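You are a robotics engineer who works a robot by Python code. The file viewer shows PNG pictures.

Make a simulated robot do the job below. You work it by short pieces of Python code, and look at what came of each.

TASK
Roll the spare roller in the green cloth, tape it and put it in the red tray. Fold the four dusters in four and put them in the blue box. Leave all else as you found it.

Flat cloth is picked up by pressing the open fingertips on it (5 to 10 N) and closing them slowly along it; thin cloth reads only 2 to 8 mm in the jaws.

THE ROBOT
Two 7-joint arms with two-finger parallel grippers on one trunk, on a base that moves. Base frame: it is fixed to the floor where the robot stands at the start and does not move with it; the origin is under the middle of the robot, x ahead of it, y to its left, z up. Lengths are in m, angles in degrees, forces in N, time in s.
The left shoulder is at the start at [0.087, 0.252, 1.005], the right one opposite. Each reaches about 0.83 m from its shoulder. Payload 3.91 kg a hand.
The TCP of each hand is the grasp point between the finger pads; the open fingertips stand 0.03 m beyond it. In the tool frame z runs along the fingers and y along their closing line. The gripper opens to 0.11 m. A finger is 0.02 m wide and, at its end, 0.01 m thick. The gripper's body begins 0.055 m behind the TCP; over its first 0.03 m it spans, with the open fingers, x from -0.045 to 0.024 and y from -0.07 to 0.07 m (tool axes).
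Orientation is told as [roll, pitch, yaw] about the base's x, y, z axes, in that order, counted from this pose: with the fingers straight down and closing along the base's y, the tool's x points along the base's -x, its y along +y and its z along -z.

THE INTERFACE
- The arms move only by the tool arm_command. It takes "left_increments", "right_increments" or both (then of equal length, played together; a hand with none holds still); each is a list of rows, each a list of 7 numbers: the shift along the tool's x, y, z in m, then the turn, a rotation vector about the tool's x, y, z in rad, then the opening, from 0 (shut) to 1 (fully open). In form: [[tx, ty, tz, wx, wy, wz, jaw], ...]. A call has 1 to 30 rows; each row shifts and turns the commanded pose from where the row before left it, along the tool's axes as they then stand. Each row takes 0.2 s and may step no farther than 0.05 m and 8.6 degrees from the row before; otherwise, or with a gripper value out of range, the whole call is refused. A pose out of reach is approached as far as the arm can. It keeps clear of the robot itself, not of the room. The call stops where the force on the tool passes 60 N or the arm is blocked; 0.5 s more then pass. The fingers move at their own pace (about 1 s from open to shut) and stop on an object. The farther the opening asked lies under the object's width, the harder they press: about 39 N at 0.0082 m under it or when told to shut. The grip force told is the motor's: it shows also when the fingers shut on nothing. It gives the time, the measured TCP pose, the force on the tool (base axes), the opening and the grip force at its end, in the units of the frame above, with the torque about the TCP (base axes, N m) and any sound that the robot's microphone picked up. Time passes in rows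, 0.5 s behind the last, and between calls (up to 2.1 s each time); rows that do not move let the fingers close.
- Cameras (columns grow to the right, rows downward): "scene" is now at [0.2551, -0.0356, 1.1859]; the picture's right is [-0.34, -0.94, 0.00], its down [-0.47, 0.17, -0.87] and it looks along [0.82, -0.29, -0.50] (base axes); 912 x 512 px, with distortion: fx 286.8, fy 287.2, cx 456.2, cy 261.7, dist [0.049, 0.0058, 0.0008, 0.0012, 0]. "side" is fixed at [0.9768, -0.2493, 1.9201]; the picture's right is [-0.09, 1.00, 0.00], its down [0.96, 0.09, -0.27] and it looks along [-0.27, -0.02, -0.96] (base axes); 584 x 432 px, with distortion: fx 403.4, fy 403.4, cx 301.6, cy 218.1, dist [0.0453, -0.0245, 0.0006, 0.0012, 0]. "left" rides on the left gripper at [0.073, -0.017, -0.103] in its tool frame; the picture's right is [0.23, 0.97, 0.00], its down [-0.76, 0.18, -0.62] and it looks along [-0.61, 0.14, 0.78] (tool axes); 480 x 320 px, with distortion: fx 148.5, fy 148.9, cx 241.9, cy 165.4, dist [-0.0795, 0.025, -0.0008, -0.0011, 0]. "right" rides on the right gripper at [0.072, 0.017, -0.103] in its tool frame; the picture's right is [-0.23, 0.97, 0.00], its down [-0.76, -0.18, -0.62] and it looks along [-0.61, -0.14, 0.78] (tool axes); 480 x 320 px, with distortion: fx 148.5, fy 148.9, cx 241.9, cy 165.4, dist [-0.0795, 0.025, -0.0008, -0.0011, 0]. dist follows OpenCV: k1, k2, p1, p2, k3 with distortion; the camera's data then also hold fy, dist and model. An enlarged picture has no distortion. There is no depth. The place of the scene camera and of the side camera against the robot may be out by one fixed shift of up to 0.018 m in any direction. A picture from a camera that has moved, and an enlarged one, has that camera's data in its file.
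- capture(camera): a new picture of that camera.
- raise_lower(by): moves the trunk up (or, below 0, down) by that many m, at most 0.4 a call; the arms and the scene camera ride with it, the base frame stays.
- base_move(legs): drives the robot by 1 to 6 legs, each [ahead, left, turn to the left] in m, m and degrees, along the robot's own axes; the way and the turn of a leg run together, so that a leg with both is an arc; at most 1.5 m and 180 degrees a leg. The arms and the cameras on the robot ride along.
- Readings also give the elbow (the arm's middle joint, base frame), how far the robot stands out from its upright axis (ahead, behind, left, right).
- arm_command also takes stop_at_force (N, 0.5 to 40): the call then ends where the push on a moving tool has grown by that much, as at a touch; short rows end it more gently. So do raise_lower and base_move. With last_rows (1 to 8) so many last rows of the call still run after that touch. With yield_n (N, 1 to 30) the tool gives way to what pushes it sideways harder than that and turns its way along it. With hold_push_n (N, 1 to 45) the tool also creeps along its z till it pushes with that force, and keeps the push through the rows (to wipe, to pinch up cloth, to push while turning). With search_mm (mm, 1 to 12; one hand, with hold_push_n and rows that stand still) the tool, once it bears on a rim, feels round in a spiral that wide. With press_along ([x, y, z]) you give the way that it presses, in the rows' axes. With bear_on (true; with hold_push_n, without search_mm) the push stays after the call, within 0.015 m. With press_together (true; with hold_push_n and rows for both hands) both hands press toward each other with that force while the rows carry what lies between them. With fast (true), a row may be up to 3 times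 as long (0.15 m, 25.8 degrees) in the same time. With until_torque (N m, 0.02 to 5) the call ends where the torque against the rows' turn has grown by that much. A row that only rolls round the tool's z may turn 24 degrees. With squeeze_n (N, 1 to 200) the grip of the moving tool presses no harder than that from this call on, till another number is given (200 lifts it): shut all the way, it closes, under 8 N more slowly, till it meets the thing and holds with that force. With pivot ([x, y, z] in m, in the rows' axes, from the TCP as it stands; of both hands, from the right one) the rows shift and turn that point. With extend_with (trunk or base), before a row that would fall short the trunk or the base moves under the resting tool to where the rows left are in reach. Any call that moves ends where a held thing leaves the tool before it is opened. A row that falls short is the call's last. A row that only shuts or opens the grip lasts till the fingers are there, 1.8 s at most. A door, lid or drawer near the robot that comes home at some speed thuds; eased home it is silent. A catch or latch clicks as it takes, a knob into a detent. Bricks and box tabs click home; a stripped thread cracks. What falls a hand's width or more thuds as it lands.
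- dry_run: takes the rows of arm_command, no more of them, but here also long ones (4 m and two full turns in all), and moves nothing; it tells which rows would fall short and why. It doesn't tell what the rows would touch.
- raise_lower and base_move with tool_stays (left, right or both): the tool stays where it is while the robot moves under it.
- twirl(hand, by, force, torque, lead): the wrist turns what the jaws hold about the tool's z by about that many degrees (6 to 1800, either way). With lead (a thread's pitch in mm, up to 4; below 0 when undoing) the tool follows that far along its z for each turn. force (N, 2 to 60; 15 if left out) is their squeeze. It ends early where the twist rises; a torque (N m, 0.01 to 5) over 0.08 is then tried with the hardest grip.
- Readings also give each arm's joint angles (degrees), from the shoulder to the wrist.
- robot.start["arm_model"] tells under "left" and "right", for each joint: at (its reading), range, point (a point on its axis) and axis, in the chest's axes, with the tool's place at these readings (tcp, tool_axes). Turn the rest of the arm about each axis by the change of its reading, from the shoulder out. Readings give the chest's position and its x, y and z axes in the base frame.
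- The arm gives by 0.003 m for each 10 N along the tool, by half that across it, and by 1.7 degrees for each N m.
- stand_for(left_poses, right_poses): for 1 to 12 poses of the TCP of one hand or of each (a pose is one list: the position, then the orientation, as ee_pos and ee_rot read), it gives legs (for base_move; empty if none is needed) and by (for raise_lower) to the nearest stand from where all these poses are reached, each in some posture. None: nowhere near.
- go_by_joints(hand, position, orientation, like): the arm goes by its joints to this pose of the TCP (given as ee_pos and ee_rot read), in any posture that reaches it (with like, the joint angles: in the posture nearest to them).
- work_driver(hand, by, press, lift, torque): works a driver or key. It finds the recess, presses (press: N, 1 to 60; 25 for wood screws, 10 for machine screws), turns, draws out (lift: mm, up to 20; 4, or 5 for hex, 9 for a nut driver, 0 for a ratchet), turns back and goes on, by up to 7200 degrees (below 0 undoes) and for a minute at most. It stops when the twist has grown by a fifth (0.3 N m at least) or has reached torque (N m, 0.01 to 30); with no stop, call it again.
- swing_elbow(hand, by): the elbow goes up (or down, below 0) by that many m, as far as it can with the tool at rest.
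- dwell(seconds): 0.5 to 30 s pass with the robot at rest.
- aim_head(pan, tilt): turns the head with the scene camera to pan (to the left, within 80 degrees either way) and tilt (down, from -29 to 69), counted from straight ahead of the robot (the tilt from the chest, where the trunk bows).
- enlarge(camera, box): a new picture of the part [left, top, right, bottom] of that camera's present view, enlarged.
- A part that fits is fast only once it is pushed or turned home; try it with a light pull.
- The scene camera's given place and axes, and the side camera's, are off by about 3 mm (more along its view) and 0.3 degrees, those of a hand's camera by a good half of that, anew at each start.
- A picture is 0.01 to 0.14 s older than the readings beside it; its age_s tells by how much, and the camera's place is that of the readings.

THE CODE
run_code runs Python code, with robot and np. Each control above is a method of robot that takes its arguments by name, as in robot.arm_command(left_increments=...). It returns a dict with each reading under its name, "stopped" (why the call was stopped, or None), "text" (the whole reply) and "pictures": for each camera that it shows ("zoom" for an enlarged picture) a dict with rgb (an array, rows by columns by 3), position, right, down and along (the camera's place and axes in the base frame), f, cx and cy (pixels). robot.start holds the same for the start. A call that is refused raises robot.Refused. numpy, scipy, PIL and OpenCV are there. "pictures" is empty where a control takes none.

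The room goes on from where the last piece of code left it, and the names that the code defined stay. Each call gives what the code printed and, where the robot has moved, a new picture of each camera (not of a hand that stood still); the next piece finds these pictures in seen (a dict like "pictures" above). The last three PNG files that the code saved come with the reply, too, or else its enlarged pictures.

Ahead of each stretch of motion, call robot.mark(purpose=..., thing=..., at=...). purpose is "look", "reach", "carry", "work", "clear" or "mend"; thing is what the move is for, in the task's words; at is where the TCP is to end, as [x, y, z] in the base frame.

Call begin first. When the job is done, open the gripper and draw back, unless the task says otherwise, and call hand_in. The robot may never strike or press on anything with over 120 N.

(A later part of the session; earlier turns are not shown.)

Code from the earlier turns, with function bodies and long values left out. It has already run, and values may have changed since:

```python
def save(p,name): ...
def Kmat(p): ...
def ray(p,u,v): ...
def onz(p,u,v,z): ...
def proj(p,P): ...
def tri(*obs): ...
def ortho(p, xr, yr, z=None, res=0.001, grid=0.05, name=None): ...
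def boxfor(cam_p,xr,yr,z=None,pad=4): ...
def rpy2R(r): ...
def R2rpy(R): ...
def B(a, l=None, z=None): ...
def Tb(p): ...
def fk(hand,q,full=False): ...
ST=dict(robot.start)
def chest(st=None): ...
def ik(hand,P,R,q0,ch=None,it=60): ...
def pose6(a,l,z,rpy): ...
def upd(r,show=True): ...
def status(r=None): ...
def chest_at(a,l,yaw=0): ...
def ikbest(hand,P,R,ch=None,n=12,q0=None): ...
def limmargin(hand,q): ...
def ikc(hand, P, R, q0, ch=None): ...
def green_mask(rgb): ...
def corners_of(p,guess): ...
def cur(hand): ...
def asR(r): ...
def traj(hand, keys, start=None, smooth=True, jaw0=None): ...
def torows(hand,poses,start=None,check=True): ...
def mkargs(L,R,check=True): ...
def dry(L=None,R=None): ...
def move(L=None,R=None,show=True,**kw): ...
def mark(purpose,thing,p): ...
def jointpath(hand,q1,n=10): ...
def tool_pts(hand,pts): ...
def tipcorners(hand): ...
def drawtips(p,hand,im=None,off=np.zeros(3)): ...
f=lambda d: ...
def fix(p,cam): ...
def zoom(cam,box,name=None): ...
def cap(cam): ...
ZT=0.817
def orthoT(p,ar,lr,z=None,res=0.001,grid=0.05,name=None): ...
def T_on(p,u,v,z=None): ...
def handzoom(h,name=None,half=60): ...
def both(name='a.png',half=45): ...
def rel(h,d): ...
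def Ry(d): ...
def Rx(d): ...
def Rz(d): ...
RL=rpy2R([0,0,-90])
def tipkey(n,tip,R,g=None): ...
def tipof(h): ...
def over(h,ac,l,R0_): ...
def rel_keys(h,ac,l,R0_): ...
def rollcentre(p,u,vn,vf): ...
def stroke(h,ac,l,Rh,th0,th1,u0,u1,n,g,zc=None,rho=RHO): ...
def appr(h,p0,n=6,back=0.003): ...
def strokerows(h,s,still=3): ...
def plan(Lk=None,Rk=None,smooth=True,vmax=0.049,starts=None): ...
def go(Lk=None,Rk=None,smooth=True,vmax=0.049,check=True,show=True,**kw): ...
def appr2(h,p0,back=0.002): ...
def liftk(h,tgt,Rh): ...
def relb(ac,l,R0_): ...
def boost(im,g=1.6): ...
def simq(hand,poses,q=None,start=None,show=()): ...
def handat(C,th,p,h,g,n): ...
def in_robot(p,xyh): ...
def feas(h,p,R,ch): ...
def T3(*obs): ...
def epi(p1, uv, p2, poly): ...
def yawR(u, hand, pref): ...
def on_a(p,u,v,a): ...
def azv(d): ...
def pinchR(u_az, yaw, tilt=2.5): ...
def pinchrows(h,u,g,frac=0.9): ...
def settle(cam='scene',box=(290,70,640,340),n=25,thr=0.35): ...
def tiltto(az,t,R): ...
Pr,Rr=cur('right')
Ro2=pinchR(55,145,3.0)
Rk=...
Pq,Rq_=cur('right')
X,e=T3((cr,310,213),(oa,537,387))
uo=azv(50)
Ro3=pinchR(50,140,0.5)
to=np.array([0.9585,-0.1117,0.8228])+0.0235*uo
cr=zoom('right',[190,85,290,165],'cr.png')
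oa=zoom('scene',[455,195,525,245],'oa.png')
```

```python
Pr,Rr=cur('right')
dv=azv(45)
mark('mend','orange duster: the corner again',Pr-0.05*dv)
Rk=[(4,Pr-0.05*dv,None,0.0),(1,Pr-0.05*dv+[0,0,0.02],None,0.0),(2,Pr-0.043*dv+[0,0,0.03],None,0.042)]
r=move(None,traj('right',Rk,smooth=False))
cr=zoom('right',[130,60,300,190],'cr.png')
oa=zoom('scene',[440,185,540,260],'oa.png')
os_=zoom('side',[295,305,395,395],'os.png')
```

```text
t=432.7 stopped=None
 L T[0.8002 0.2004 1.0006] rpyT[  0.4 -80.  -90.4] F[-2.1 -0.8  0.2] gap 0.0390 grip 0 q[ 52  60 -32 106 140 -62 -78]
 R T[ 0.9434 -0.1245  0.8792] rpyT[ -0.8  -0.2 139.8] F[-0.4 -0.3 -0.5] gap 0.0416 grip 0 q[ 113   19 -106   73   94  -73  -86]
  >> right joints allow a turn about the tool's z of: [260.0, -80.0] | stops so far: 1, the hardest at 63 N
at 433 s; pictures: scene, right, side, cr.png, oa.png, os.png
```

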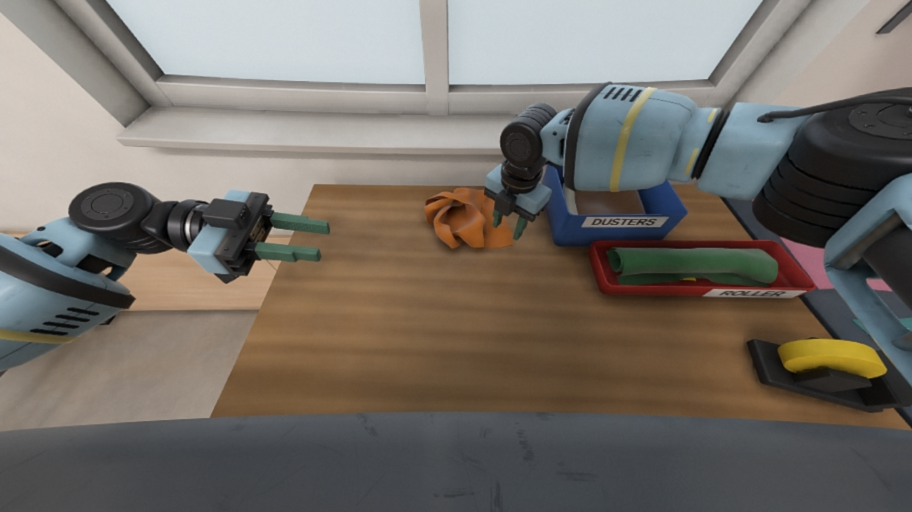

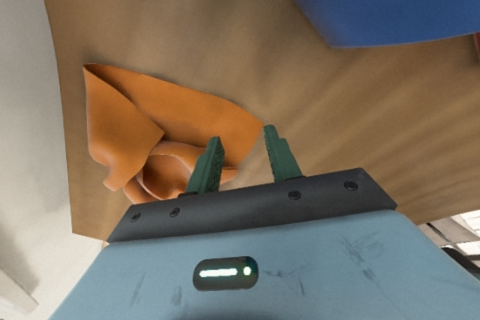

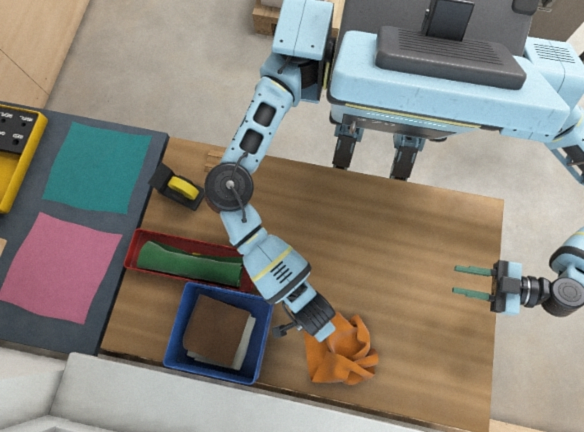

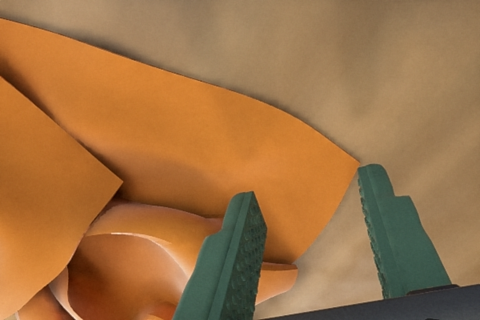

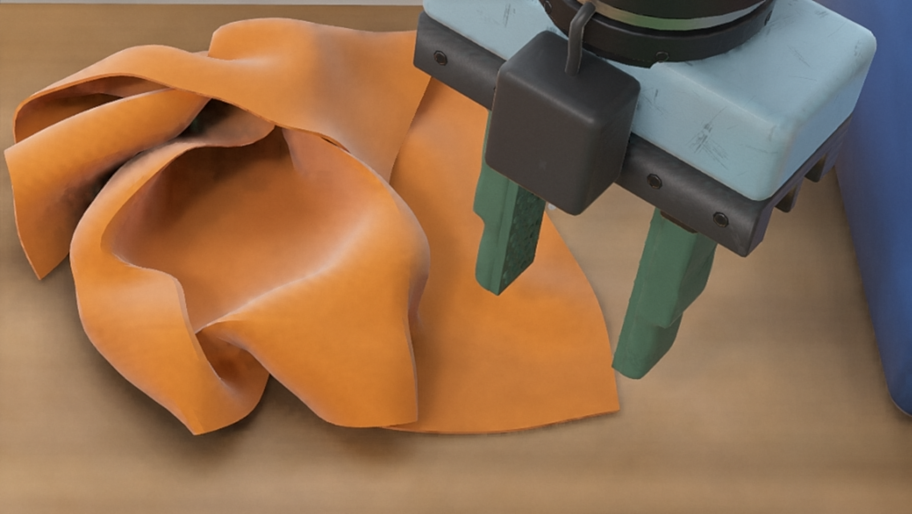

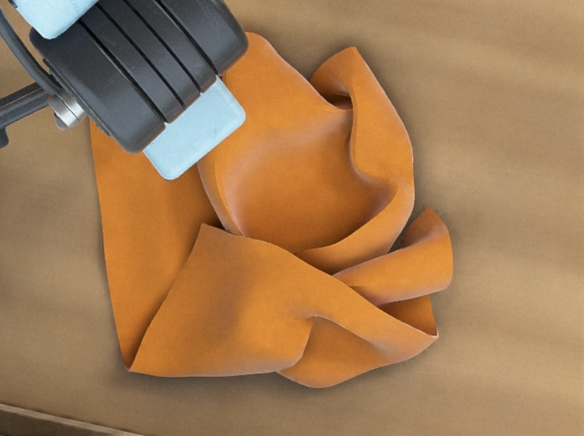

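```python
X,e=T3((cr,359,162),(oa,620,410)); print(X,e,T_on(cr,359,162,0.822))
print(T_on(oa,595,290,0.822),T_on(oa,500,433,0.822),'lobe',T_on(oa,418,420,0.826),T3((oa,428,262),(os_,200,168)))
```

```text
[ 0.9275 -0.145   0.8203] [0.0006, 0.0006] [ 0.9284 -0.1448  0.822 ]
[ 0.977  -0.1422  0.822 ] [ 0.9163 -0.1061  0.822 ] lobe [ 0.9182 -0.0799  0.826 ] (array([ 0.9869, -0.0836,  0.8254]), [0.0031, 0.0031])
at 433 s; pictures: none, as the robot has not moved
```

```python
uo=azv(54); Ro3=pinchR(54,144,2.5)
to=np.array([0.928,-0.145,0.8225])+0.0185*uo
mark('reach','orange duster: a corner',to+[0,0,0.03])
r=go(None,[tipkey(1,to+[0,0,0.016],Ro3,0.046),tipkey(2,to,Ro3,0.046)])
def pinchrows2(h,u,g,frac,n):
    Pc=cur(h)[0]
    gs=list(np.linspace(g,0.0135,n+1)[1:])+[0.0,0.0,0.0]
    keys=[]
    for i,x in enumerate(gs):
        s=(g-x)/2*frac
        if i==n: s=(g-0.006)/2*frac
        keys.append((1,Pc+s*u,None,x))
    return traj(h,keys,smooth=False)
r=move(None,traj('right',[(2,None,None,0.046)])+pinchrows2('right',uo,0.046,0.6,7),hold_push_n=9)
cr=zoom('right',[180,75,300,175],'cr.png')
oa=zoom('scene',[465,200,535,255],'oa.png')
```

```text
t=433.8 stopped=None
 L T[0.8001 0.2002 1.0007] rpyT[  0.4 -80.  -90.5] F[-2.1 -0.7  0.3] gap 0.0390 grip 0 q[ 52  60 -32 106 140 -62 -78]
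 R T[ 0.9373 -0.1319  0.8516] rpyT[ -2.2  -0.1 143.8] F[-0.6 -0.7  0.4] gap 0.0458 grip 0 q[ 112   21 -108   75   93  -69  -89]
  >> right joints allow a turn about the tool's z of: [260.0, -80.0] | stops so far: 1, the hardest at 63 N
t=436.3 stopped=None
 L T[0.7999 0.2002 1.0005] rpyT[  0.4 -80.  -90.5] F[-2.1 -0.8  0.3] gap 0.0390 grip 0 q[ 52  60 -32 106 140 -62 -78]
 R T[ 0.9464 -0.121   0.8518] rpyT[ -2.3  -0.1 144. ] F[-1.6 -1.4  7.9] gap 0.0022 grip 39 q[ 111   18 -108   71   93  -69  -90]
  >> right joints allow a turn about the tool's z of: [260.0, -80.0] | stops so far: 1, the hardest at 63 N
at 436 s; pictures: scene, right, side, cr.png, oa.png
```

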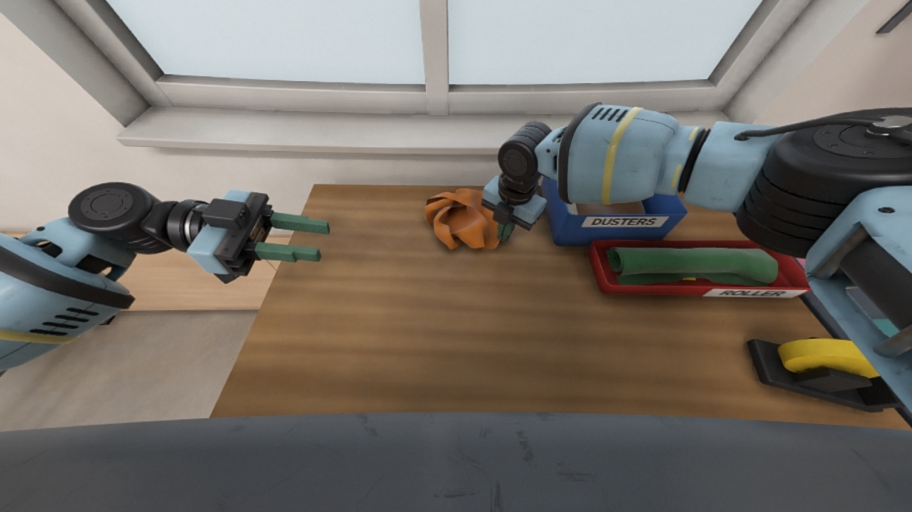

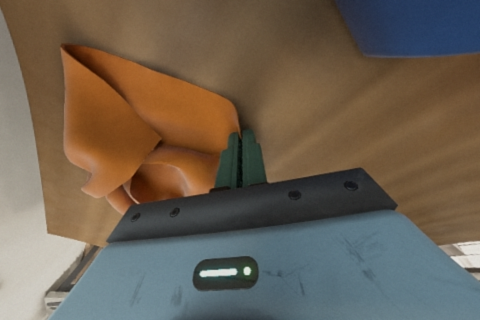

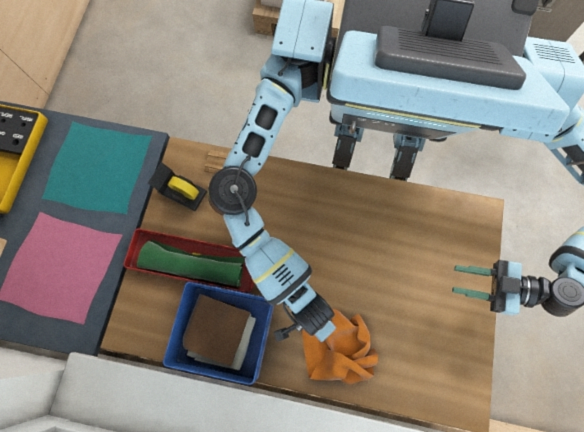

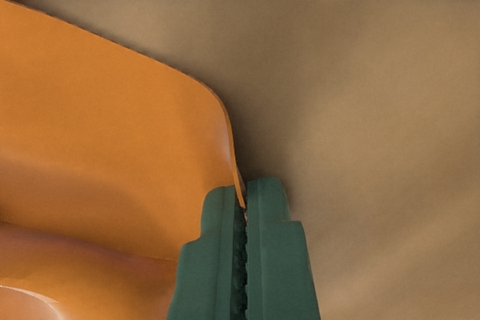

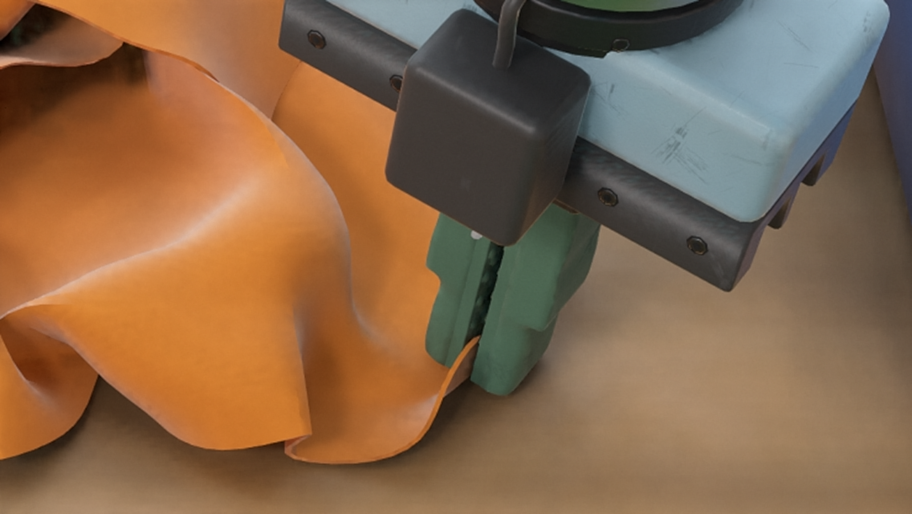

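```python
P=np.array([0.80,-0.05,1.235])
mark('work','orange duster: hang it by a corner',P)
r=go(None,[(4,np.array([0.94,-0.09,0.99]),rpy2R([0,0,125]),0.0),(6,np.array([0.87,-0.06,1.17]),rpy2R([0,0,78]),0.0),(9,P,rpy2R([0,0,8]),0.0)])
```

```text
t=440.7 stopped=None
 L T[0.8002 0.2002 1.    ] rpyT[  0.3 -80.  -90.3] F[-2.1 -0.5  0.4] gap 0.0390 grip 0 q[ 52  60 -32 106 140 -62 -78]
 R T[ 0.7992 -0.0482  1.2304] rpyT[-0.3  0.1  8.2] F[-0.1 -0.5 -0.6] gap 0.0022 grip 39 q[ 156   15 -101   86  130  -95   61]
  >> right joints allow a turn about the tool's z of: [90.0, -240.0] | stops so far: 1, the hardest at 63 N
at 441 s; pictures: scene, right, side
```

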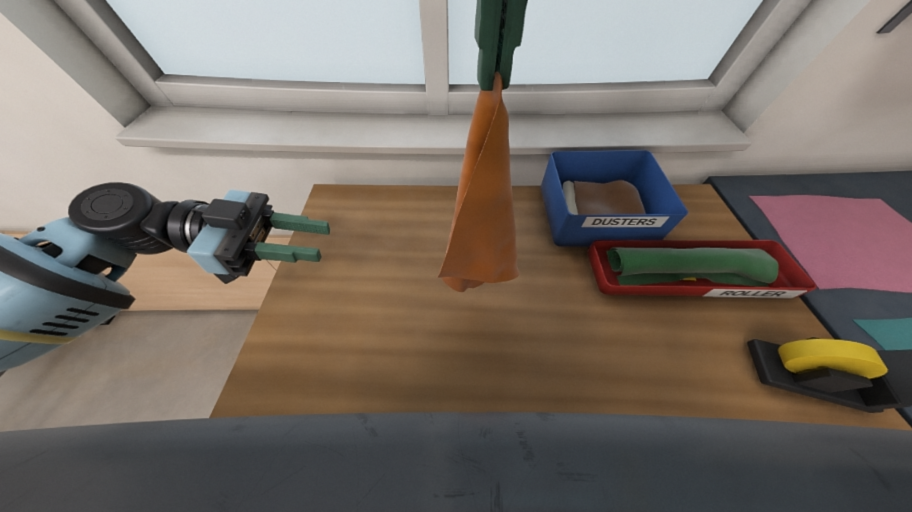

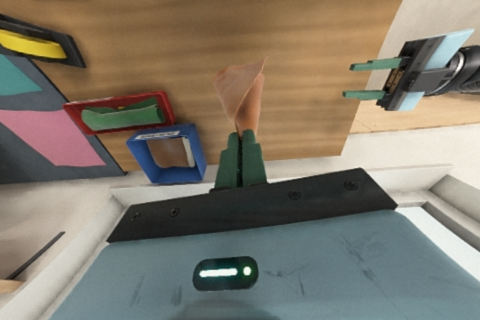

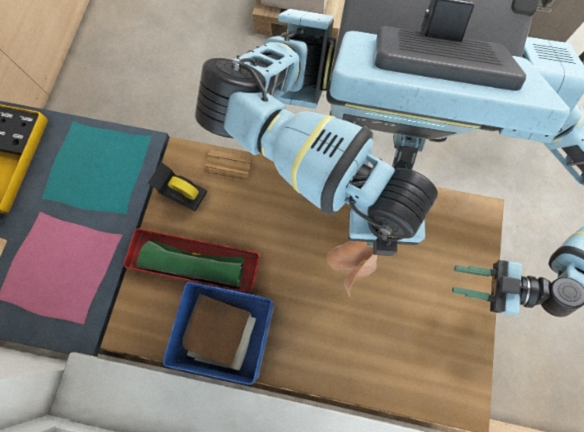

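```python
za=zoom('scene',[390,70,610,340],'za.png')
zl=zoom('left',[170,20,320,190],'zl.png')
zs_=zoom('side',[300,205,420,320],'zs.png')
```

```text
at 446 s; pictures: za.png, zl.png, zs.png
```

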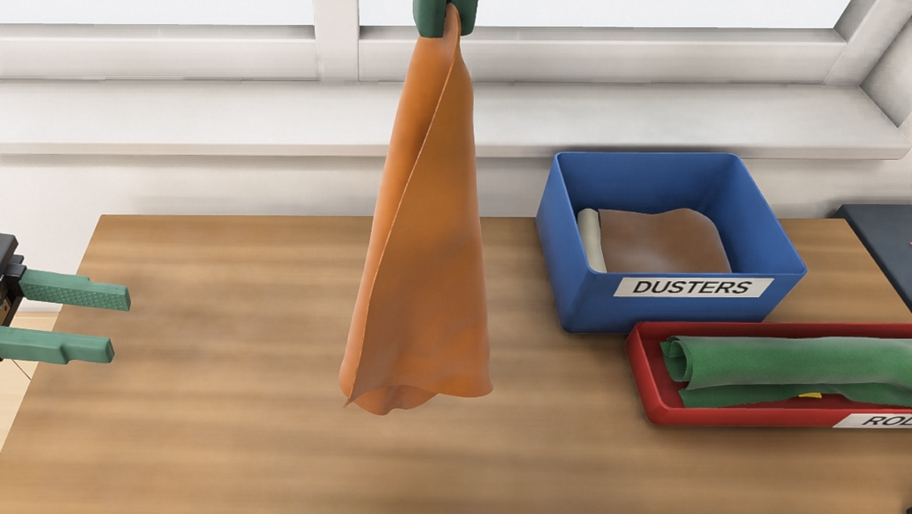

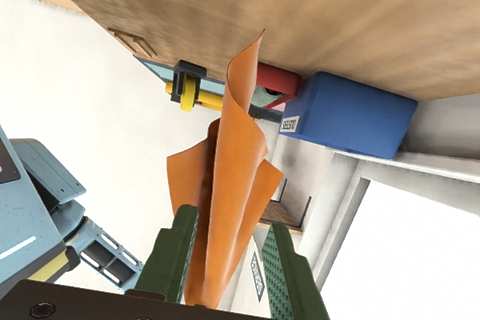

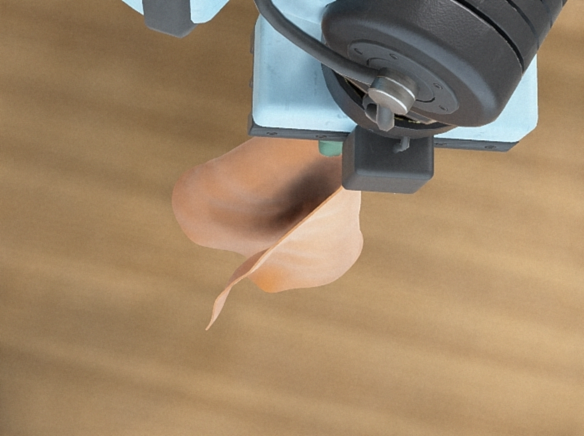

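```python
za=zoom('scene',[425,215,525,300],'za.png')
zr=zoom('right',[205,40,285,120],'zr.png')
zl=zoom('left',[195,75,265,145],'zl.png')
```

```text
at 446 s; pictures: za.png, zr.png, zl.png
```

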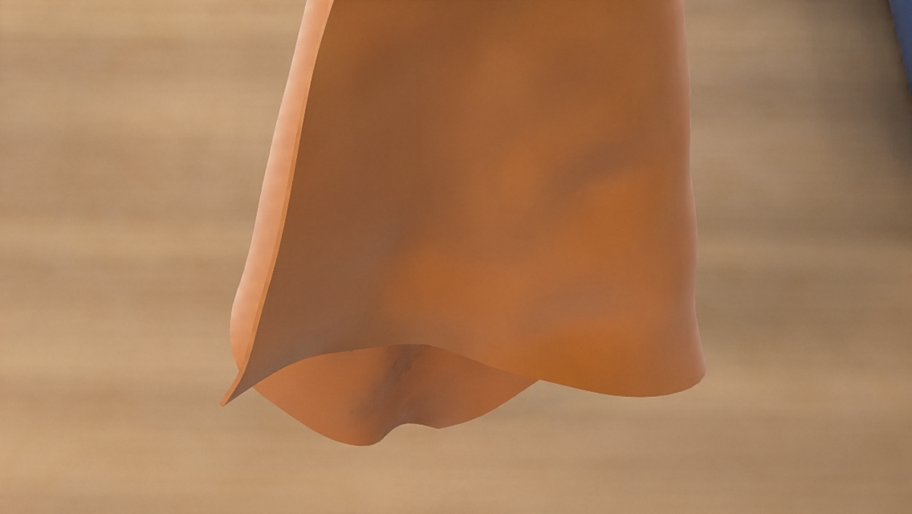

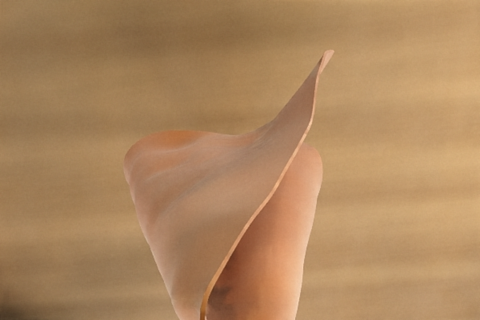

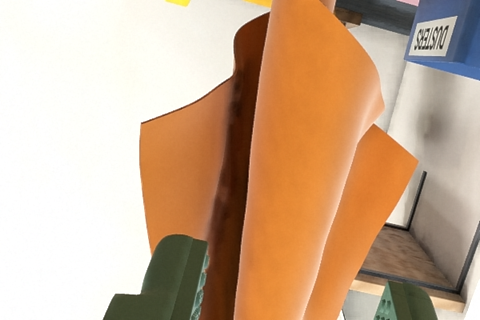

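```python
X,e=T3((za,222,405),(zl,141,123),(zr,333,50)); print('tip',X,e,T3((za,222,405),(zl,141,123)))
up=[(141,123),(139,160),(143,200),(150,250),(160,320)]
for uv in [(243,372),(262,305),(283,215),(300,130)]: print('up',epi(za,uv,zl,up))
lo=[(141,123),(170,113),(200,97),(232,75),(234,40),(250,20),(268,12)]
for uv in [(260,380),(320,355),(400,344),(480,362)]: print('lo',epi(za,uv,zl,lo))
lo2=[(333,50),(310,72),(290,100),(270,122),(240,134),(180,130),(140,140)]
for uv in [(260,380),(320,355),(400,344),(480,362)]: print('lo2',epi(za,uv,zr,lo2))
print('bulge',T3((za,231,325),(zr,322,170)))
```

```text
tip [0.7331 0.0073 0.9848] [0.0011, 0.0037, 0.0034] (array([0.735 , 0.0064, 0.9841]), [0.0019, 0.0019])
up (array([0.7363, 0.0015, 0.9925]), np.float64(0.0001))
up (array([ 0.7389, -0.0034,  1.0149]), np.float64(0.0001))
up (array([ 0.7442, -0.0084,  1.0393]), np.float64(0.0001))
up (array([ 0.749 , -0.0121,  1.0601]), np.float64(0.0001))
lo (array([ 0.7396, -0.0017,  0.9837]), np.float64(0.0))
lo (array([ 0.7781, -0.0142,  0.9341]), np.float64(0.0))
lo (array([ 0.7692, -0.0344,  0.9533]), np.float64(0.0))
lo (array([ 0.7469, -0.0517,  0.9804]), np.float64(0.0))
lo2 (array([ 0.737 , -0.002 ,  0.9879]), np.float64(0.0001))
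lo2 (array([ 0.7514, -0.015 ,  0.9759]), np.float64(0.0))
lo2 (array([ 0.7617, -0.034 ,  0.9649]), np.float64(0.0))
lo2 (array([ 0.7619, -0.0536,  0.9568]), np.float64(0.0002))
bulge (array([0.7902, 0.0107, 0.9301]), [0.0009, 0.0009])
at 446 s; pictures: none, as the robot has not moved
```

```python
Rg=Rz(20)@Rx(-84)@RL
tip=np.array([0.7455,-0.0135,0.989])
P=tip-0.03*Rg[:,2]
Lk=[(4,P-0.075*Rg[:,2],Rg,0.036),(4,P,Rg,0.036)]
Lp,Rp=plan(Lk,None); simq('left',Lp,show=(3,len(Lp)-1))
dry(Lp,None)
```

```text
3 [ 62.  69. -67. 141.  95.  -3. -37.] 0.0002 [0.5095 0.5371 1.0565]
7 [ 49.  47. -51. 136.  57. -22.  -6.] 0.0001 [0.5348 0.4618 0.9487]
DRY: every row is in reach
at 446 s; pictures: scene, side
```

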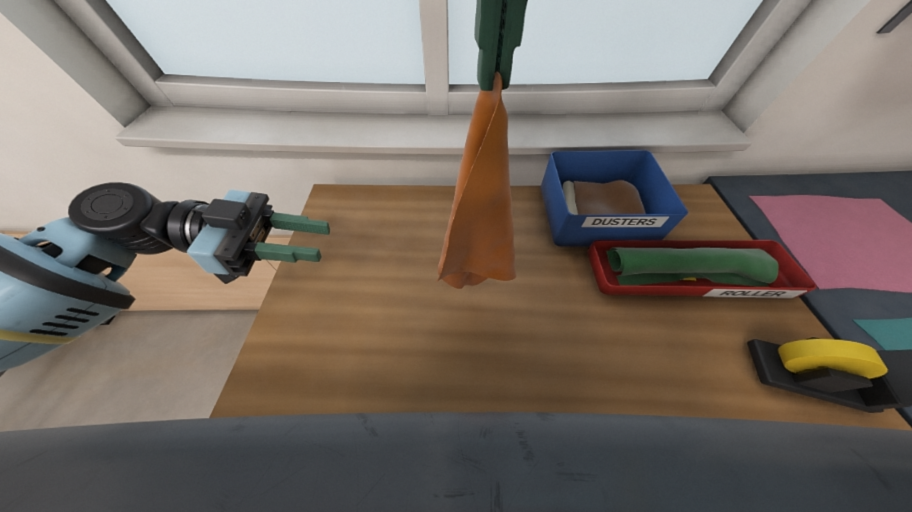

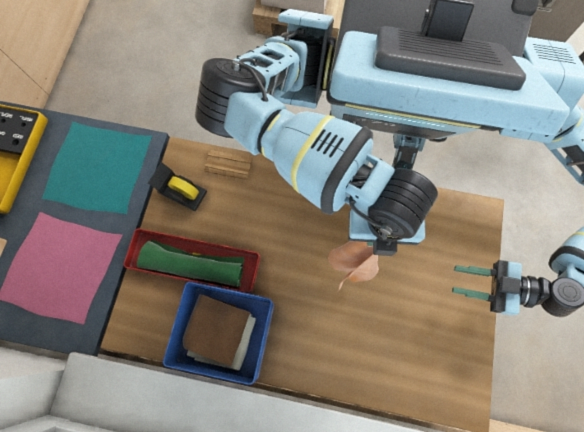

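```python
Rg=Rx(-82)@RL
mark('reach','orange duster: second corner',[0.778,0.075,0.997])
r=go([(7,np.array([0.778,0.085,0.998]),Rg,0.036)],[(7,np.array([0.805,-0.07,1.232]),rpy2R([0,0,-24]),0.0)])
```

```text
t=448.2 stopped=None
 L T[0.7771 0.0851 0.9984] rpyT[ -0.1 -82.  -90.1] F[-2.2 -0.6  0.2] gap 0.0358 grip 0 q[ 56  50 -42 116 126 -47 -66]
 R T[ 0.805  -0.0701  1.2318] rpyT[ -0.1   0.1 -24.4] F[-0.2 -0.2 -0.7] gap 0.0022 grip 39 q[ 157   18 -103   87  130  -94   91]
  >> left joints allow a turn about the tool's z of: [120.0, -270.0] | right joints allow a turn about the tool's z of: [90.0, -270.0] | stops so far: 1, the hardest at 63 N
at 449 s; pictures: scene, right, left, side
```

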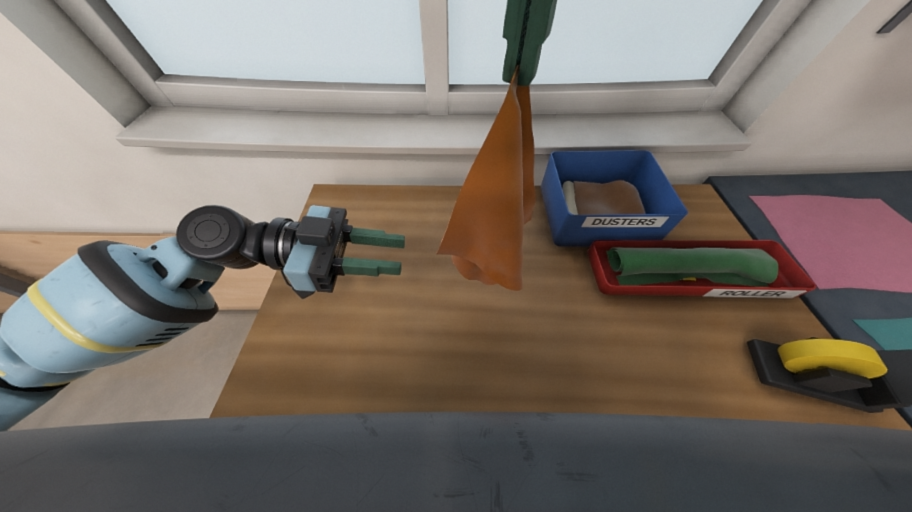

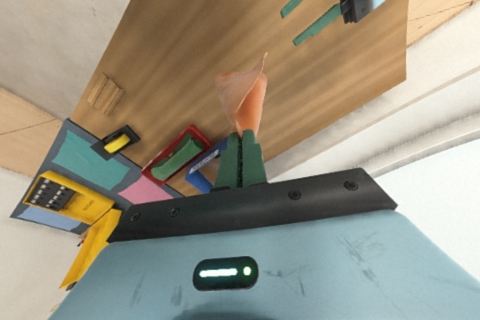

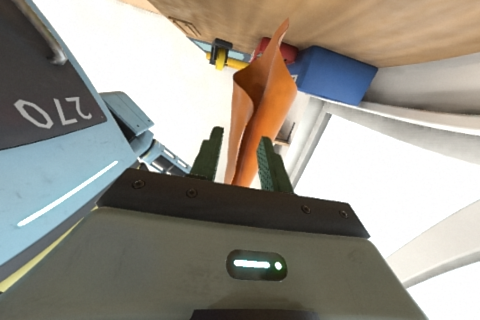

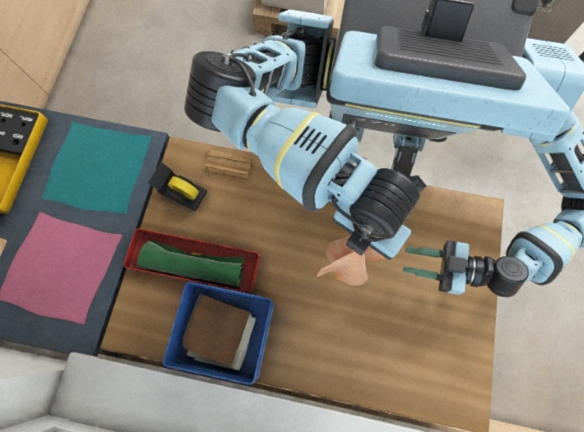

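```python
za=zoom('scene',[420,200,530,300],'za.png')
zr=zoom('right',[205,40,285,120],'zr.png')
zl=zoom('left',[195,75,295,175],'zl.png')
```

```text
at 453 s; pictures: za.png, zr.png, zl.png
```

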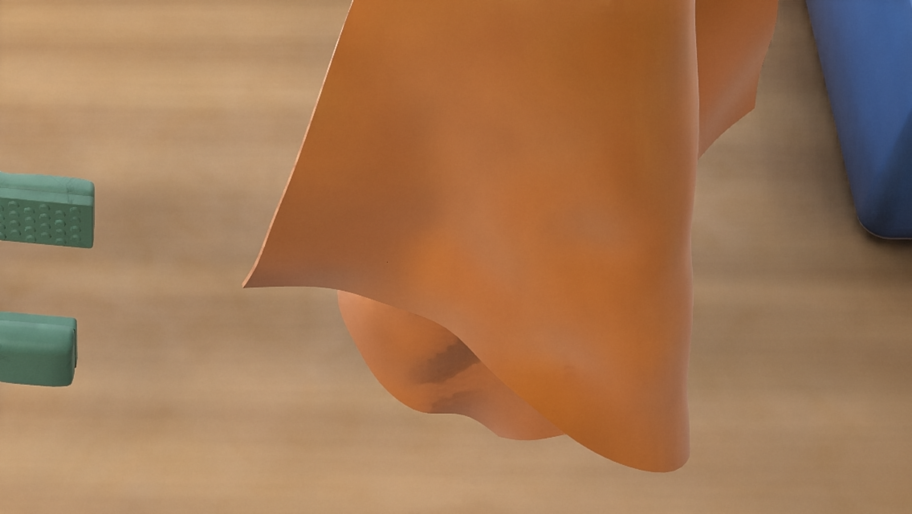

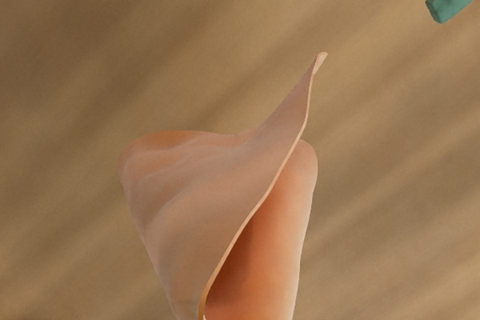

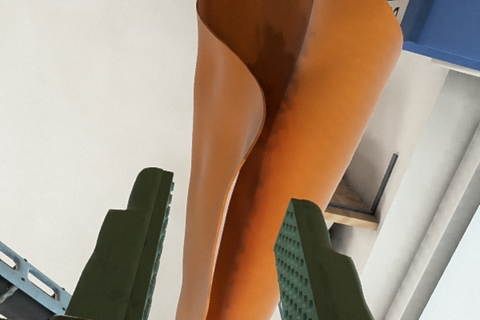

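```python
X,e=T3((za,243,287),(zl,243,161)); print('tip',X,e,T3((za,243,287),(zl,243,161),(zr,326,53)))
tip=X+np.array([0.002,-0.025,0.006])
P=tip-0.03*Rg[:,2]
mark('reach','orange duster: second corner',P)
r=go([(4,P,Rg,0.036)],None)
za=zoom('scene',[400,200,510,300],'za.png')
zr=zoom('right',[225,25,305,105],'zr.png')
zl=zoom('left',[195,85,295,185],'zl.png')
```

```text
tip [0.7799 0.0134 0.9846] [0.0033, 0.0033] (array([0.7785, 0.0131, 0.985 ]), [0.0024, 0.0043, 0.0021])
t=454.1 stopped=None
 L T[0.7827 0.0177 0.9954] rpyT[ -0.4 -82.  -89.4] F[-2.1 -0.4  0.3] gap 0.0358 grip 0 q[ 62  42 -51 116 116 -40 -58]
 R T[ 0.8051 -0.0698  1.2316] rpyT[ -0.1   0.1 -24.2] F[-0.2 -0.4 -0.6] gap 0.0022 grip 39 q[ 157   18 -103   87  130  -94   91]
  >> left joints allow a turn about the tool's z of: [120.0, -260.0] | stops so far: 1, the hardest at 63 N
at 454 s; pictures: scene, left, side, za.png, zr.png, zl.png
```

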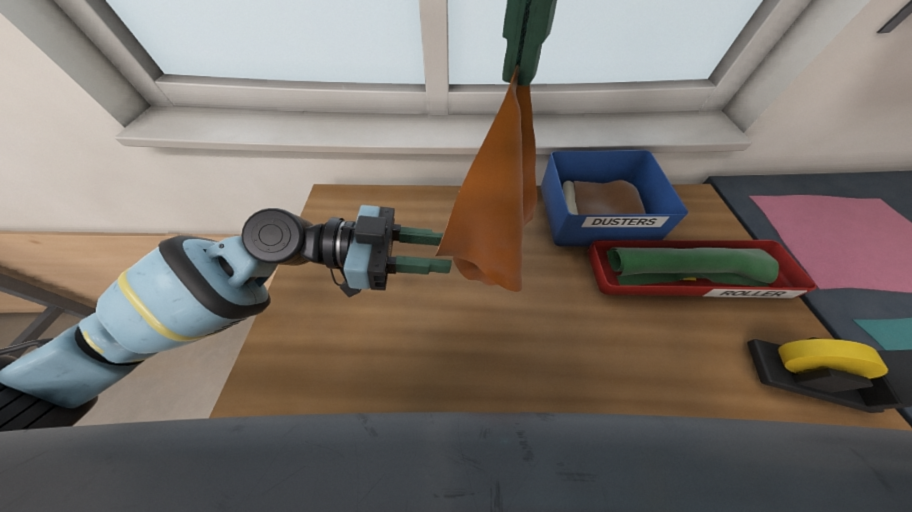

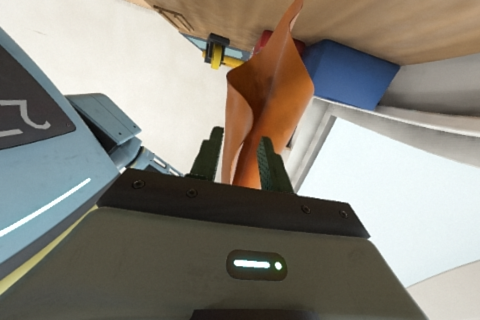

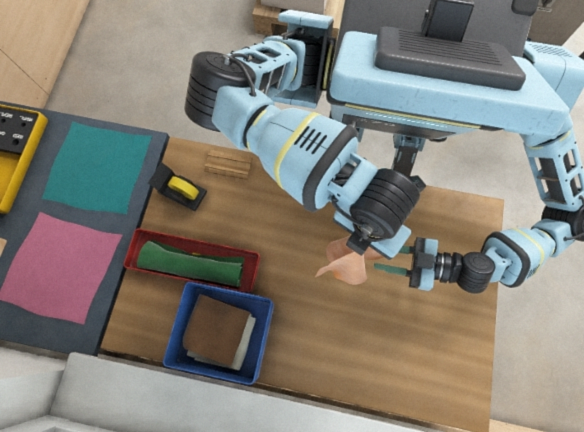

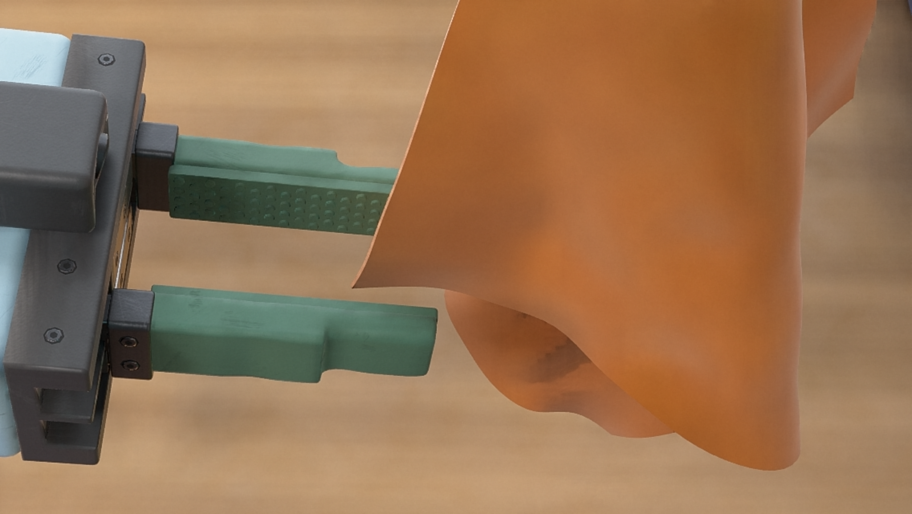

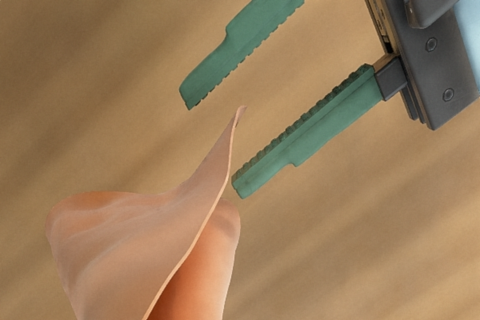

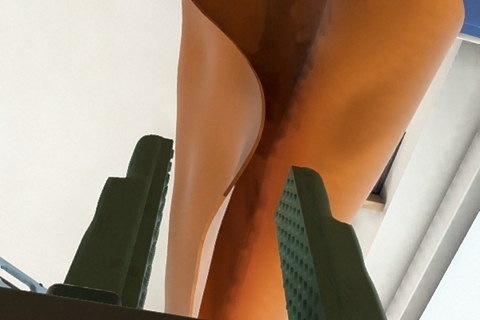

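```python
print(cur('left')); print(cur('right')); print(tipof('left'),tipof('right'))
print(ST.keys())
```

```text
(array([0.7827, 0.0177, 0.9954]), array([[-0.0015,  1.    ,  0.0034],
       [ 0.1392,  0.0036, -0.9903],
       [-0.9903, -0.001 , -0.1392]]))
(array([ 0.8051, -0.0698,  1.2316]), array([[-0.9121,  0.4099, -0.0023],
       [ 0.4099,  0.9121, -0.0009],
       [ 0.0017, -0.0017, -1.    ]]))
[ 0.7828 -0.012   0.9912] [ 0.805  -0.0698  1.2016]
dict_keys(['stopped', 'text', 'clock', 'left_ee_pos', 'left_ee_rot', 'left_force', 'left_torque', 'left_finger_gap', 'left_grasp_force', 'left_joint angles', 'left_elbow', 'right_ee_pos', 'right_ee_rot', 'right_force', 'right_torque', 'right_finger_gap', 'right_grasp_force', 'right_joint angles', 'right_elbow', 'trunk travel left (down, up)', 'robot x, y, heading', 'stands out', 'chest position', 'chest axes', 'head pan, tilt', 'pictures', 'arm_model', "right joints allow a turn about the tool's z of", 'stopped in row 4 (right hand)', "left joints allow a turn about the tool's z of", 'left_mean force', 'right_mean force', 'stopped in row 5 (left hand)', 'left_still pressing with', 'stopped in row 3 (right hand)', 'stops so far', 'stopped in row 11 (right hand)'])
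at 454 s; pictures: none, as the robot has not moved
```

```python
mark('reach','orange duster',cur('left')[0])
r=go([(1,None,None,0.0),(1,None,None,0.0)],None)
print(ST['left_finger_gap'],ST['left_grasp_force'])
zoom('left',[160,30,320,190],'a.png');zoom('scene',[330,120,560,350],'b.png')
```

```text
t=455.0 stopped=None
 L T[0.7826 0.018  0.9949] rpyT[ -0.4 -82.  -89.4] F[-2.1 -0.5  0. ] gap 0.0019 grip 39 q[ 62  42 -51 115 116 -40 -58]
 R T[ 0.805  -0.0699  1.2316] rpyT[ -0.1   0.1 -24.2] F[-0.2 -0.5 -0.7] gap 0.0022 grip 39 q[ 157   18 -103   87  130  -94   91]
  >> left_mean force: [-2.05, -0.63, 0.2] | right_mean force: [-0.23, -0.33, -0.7] | left joints allow a turn about the tool's z of: [120.0, -260.0] | stops so far: 1, the hardest at 63 N
0.0019 38.8
at 455 s; pictures: scene, left, side, a.png, b.png
```

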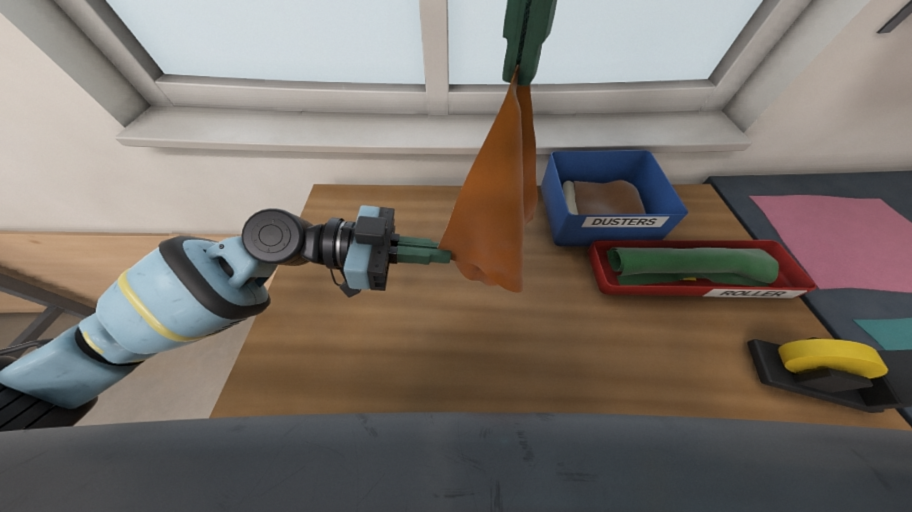

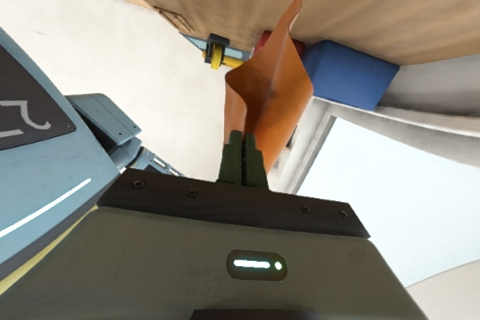

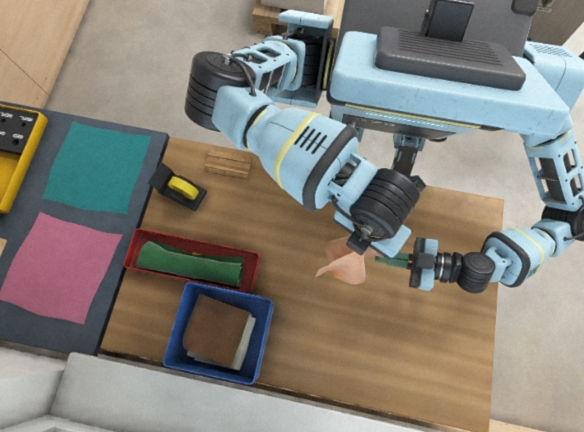

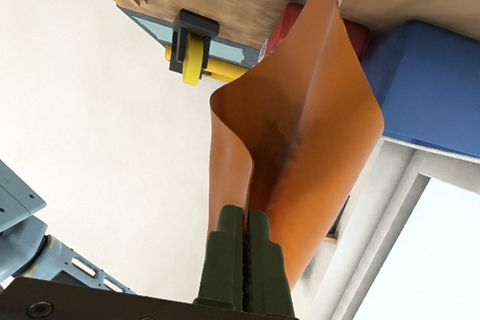

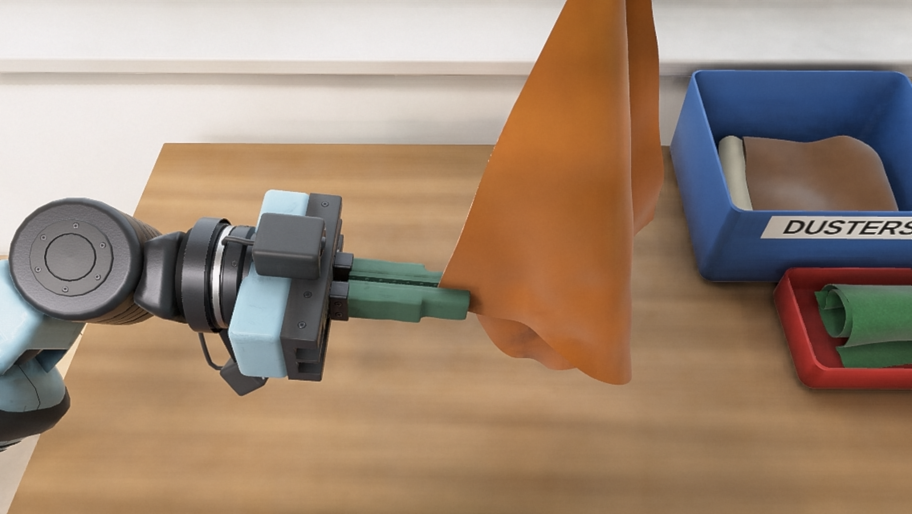

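```python
Lk=[tipkey(7,(0.80,0.02,1.05),Rx(-50)@RL),tipkey(8,(0.86,0.07,1.115),Rx(-8)@RL)]
Rk=[tipkey(7,(0.835,-0.13,1.185),Rx(12)@rpy2R([0,0,-55])),tipkey(8,(0.86,-0.155,1.115),Rx(25)@rpy2R([0,0,-88]))]
L,R=plan(Lk,Rk)
print([round(float(np.linalg.norm((l[0]+0.03*l[1][:,2])-(r[0]+0.03*r[1][:,2]))),3) for l,r in zip(L,R)])
robot.mark(purpose='work',thing='orange duster',at=[float(round(x,3)) for x in B(Rk[-1][1])])
r=go(Lk,Rk)
```

```text
[0.216, 0.213, 0.21, 0.208, 0.206, 0.205, 0.205, 0.205, 0.205, 0.205, 0.207, 0.21, 0.213, 0.219, 0.225]
t=458.6 stopped=None
 L T[0.8605 0.0753 1.1445] rpyT[  0.2  -8.2 -90. ] F[-0.2 -0.2 -0.5] gap 0.0019 grip 39 q[ 122   25  -72   91  101 -104  -22]
 R T[ 0.8609 -0.167   1.1424] rpyT[  1.1  25.2 -87.8] F[-0.2 -1.  -0.6] gap 0.0022 grip 39 q[ 146   43 -108   98  129  -71  138]
  >> left joints allow a turn about the tool's z of: [150.0, -200.0] | right joints allow a turn about the tool's z of: [50.0, -320.0] | stops so far: 1, the hardest at 63 N
at 459 s; pictures: scene, right, left, side
```

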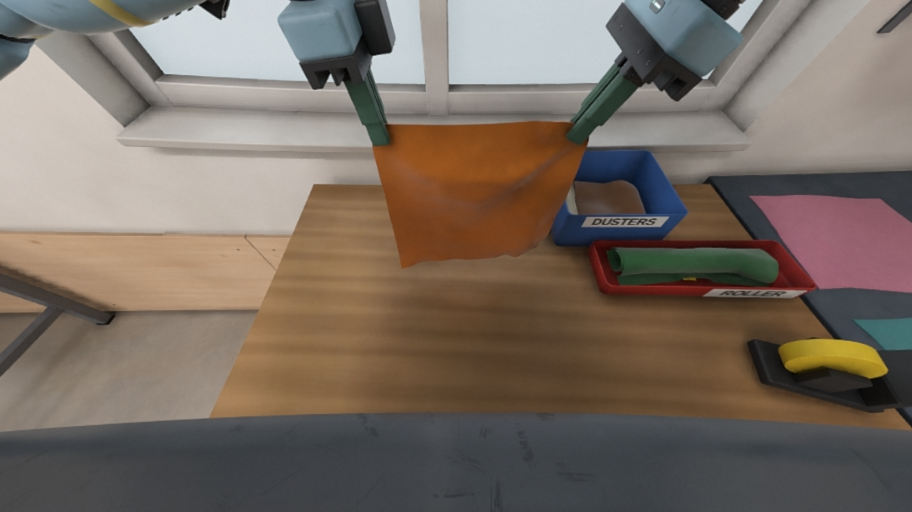

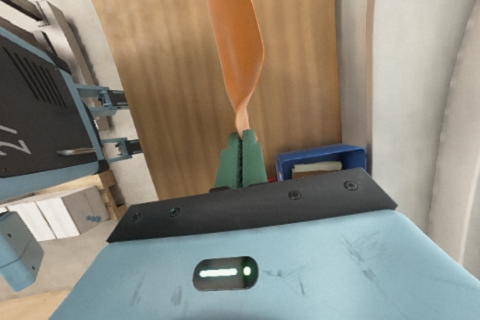

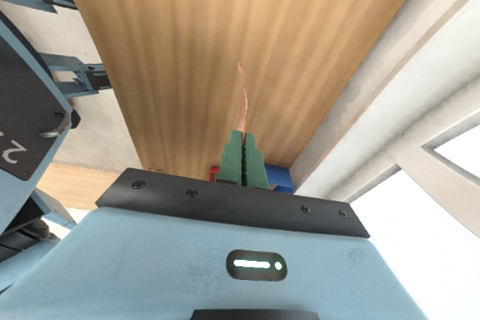

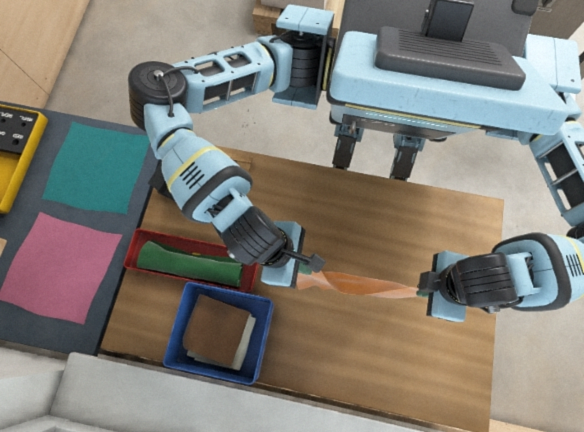

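```python
ps=zoom('scene',[340,90,630,290],'a.png');pr=zoom('right',[170,20,310,170],'b.png');pd=zoom('side',[270,230,450,330],'c.png')
print(tipof('left'),tipof('right'))
```

```text
[0.8606 0.071  1.1148] [ 0.861  -0.1543  1.1153]
at 460 s; pictures: a.png, b.png, c.png
```

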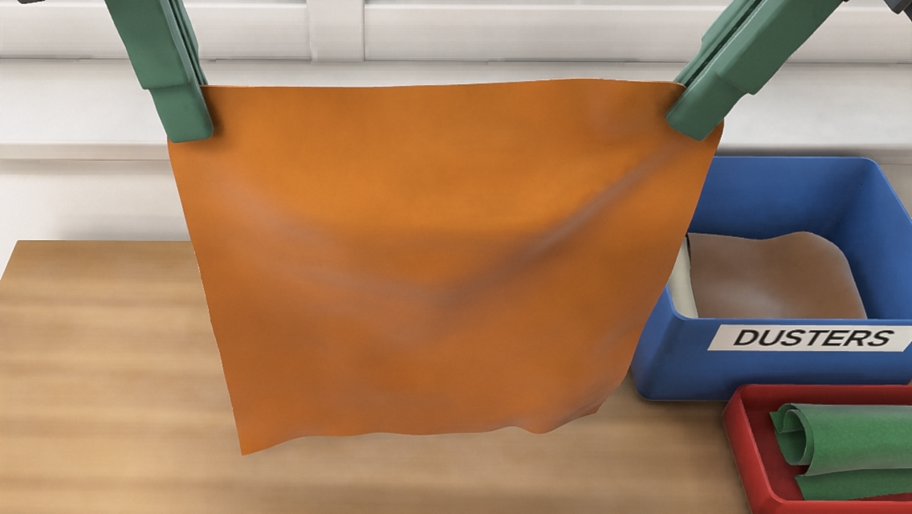

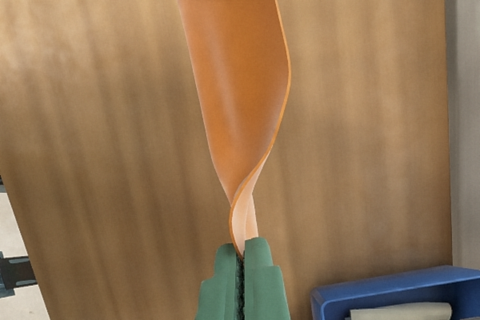

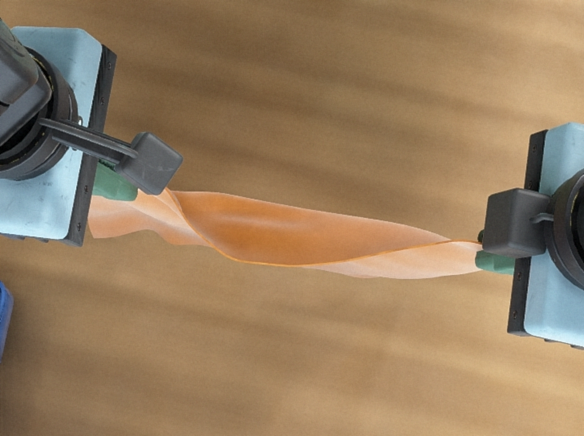

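```python
for nm,uv in dict(TLedge=(203,86),Lside=(168,142),TRedge=(684,85),Rside=(723,125),Rside2=(700,215),BL=(242,455),BR=(597,412),top_mid=(430,85),top_r=(580,79),Lmid=(200,280),Rmid=(660,300)).items():
    print(nm,on_a(ps,*uv,0.86))
print(T3((ps,597,412),(pd,92,238)))
print(T3((ps,430,85),(pd,320,264)))
print(T3((ps,545,80),(pd,235,261)))
```

```text
TLedge [0.86   0.063  1.1302]
Lside [0.86   0.0857 1.1017]
TRedge [ 0.86   -0.155   1.1315]
Rside [ 0.86   -0.1798  1.112 ]
Rside2 [ 0.86   -0.1869  1.06  ]
BL [0.86   0.0922 0.8283]
BR [ 0.86   -0.1726  0.8869]
top_mid [ 0.86   -0.0402  1.1311]
top_r [ 0.86   -0.1075  1.1341]
Lmid [0.86   0.0882 1.012 ]
Rmid [ 0.86   -0.1844  0.9979]
(array([ 0.8723, -0.178 ,  0.8707]), [0.0002, 0.0002])
(array([ 0.8863, -0.0368,  1.1171]), [0.0049, 0.0049])
(array([ 0.8933, -0.0906,  1.1164]), [0.0082, 0.0082])
at 460 s; pictures: none, as the robot has not moved
```

```python
print(ZT)
RLo=Rx(-12)@RL; RRo=Rx(30)@rpy2R([0,0,-88])
lL,lR=0.077,-0.155
path=[(2,0.848,1.078),(4,0.765,0.99),(5,0.668,0.905)]
Lk=[tipkey(n,(a,lL,z),RLo) for n,a,z in path];Rk=[tipkey(n,(a,lR,z),RRo) for n,a,z in path]
L,R=plan(Lk,Rk)
print(robot.dry_run(**mkargs(L,R))['text'][:500])
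try:
    simq('right',R,show=True)
except Exception as e: print(e)
```

```text
0.817
every row is in reach
argument of type 'bool' is not iterable
at 460 s; pictures: scene, side
```

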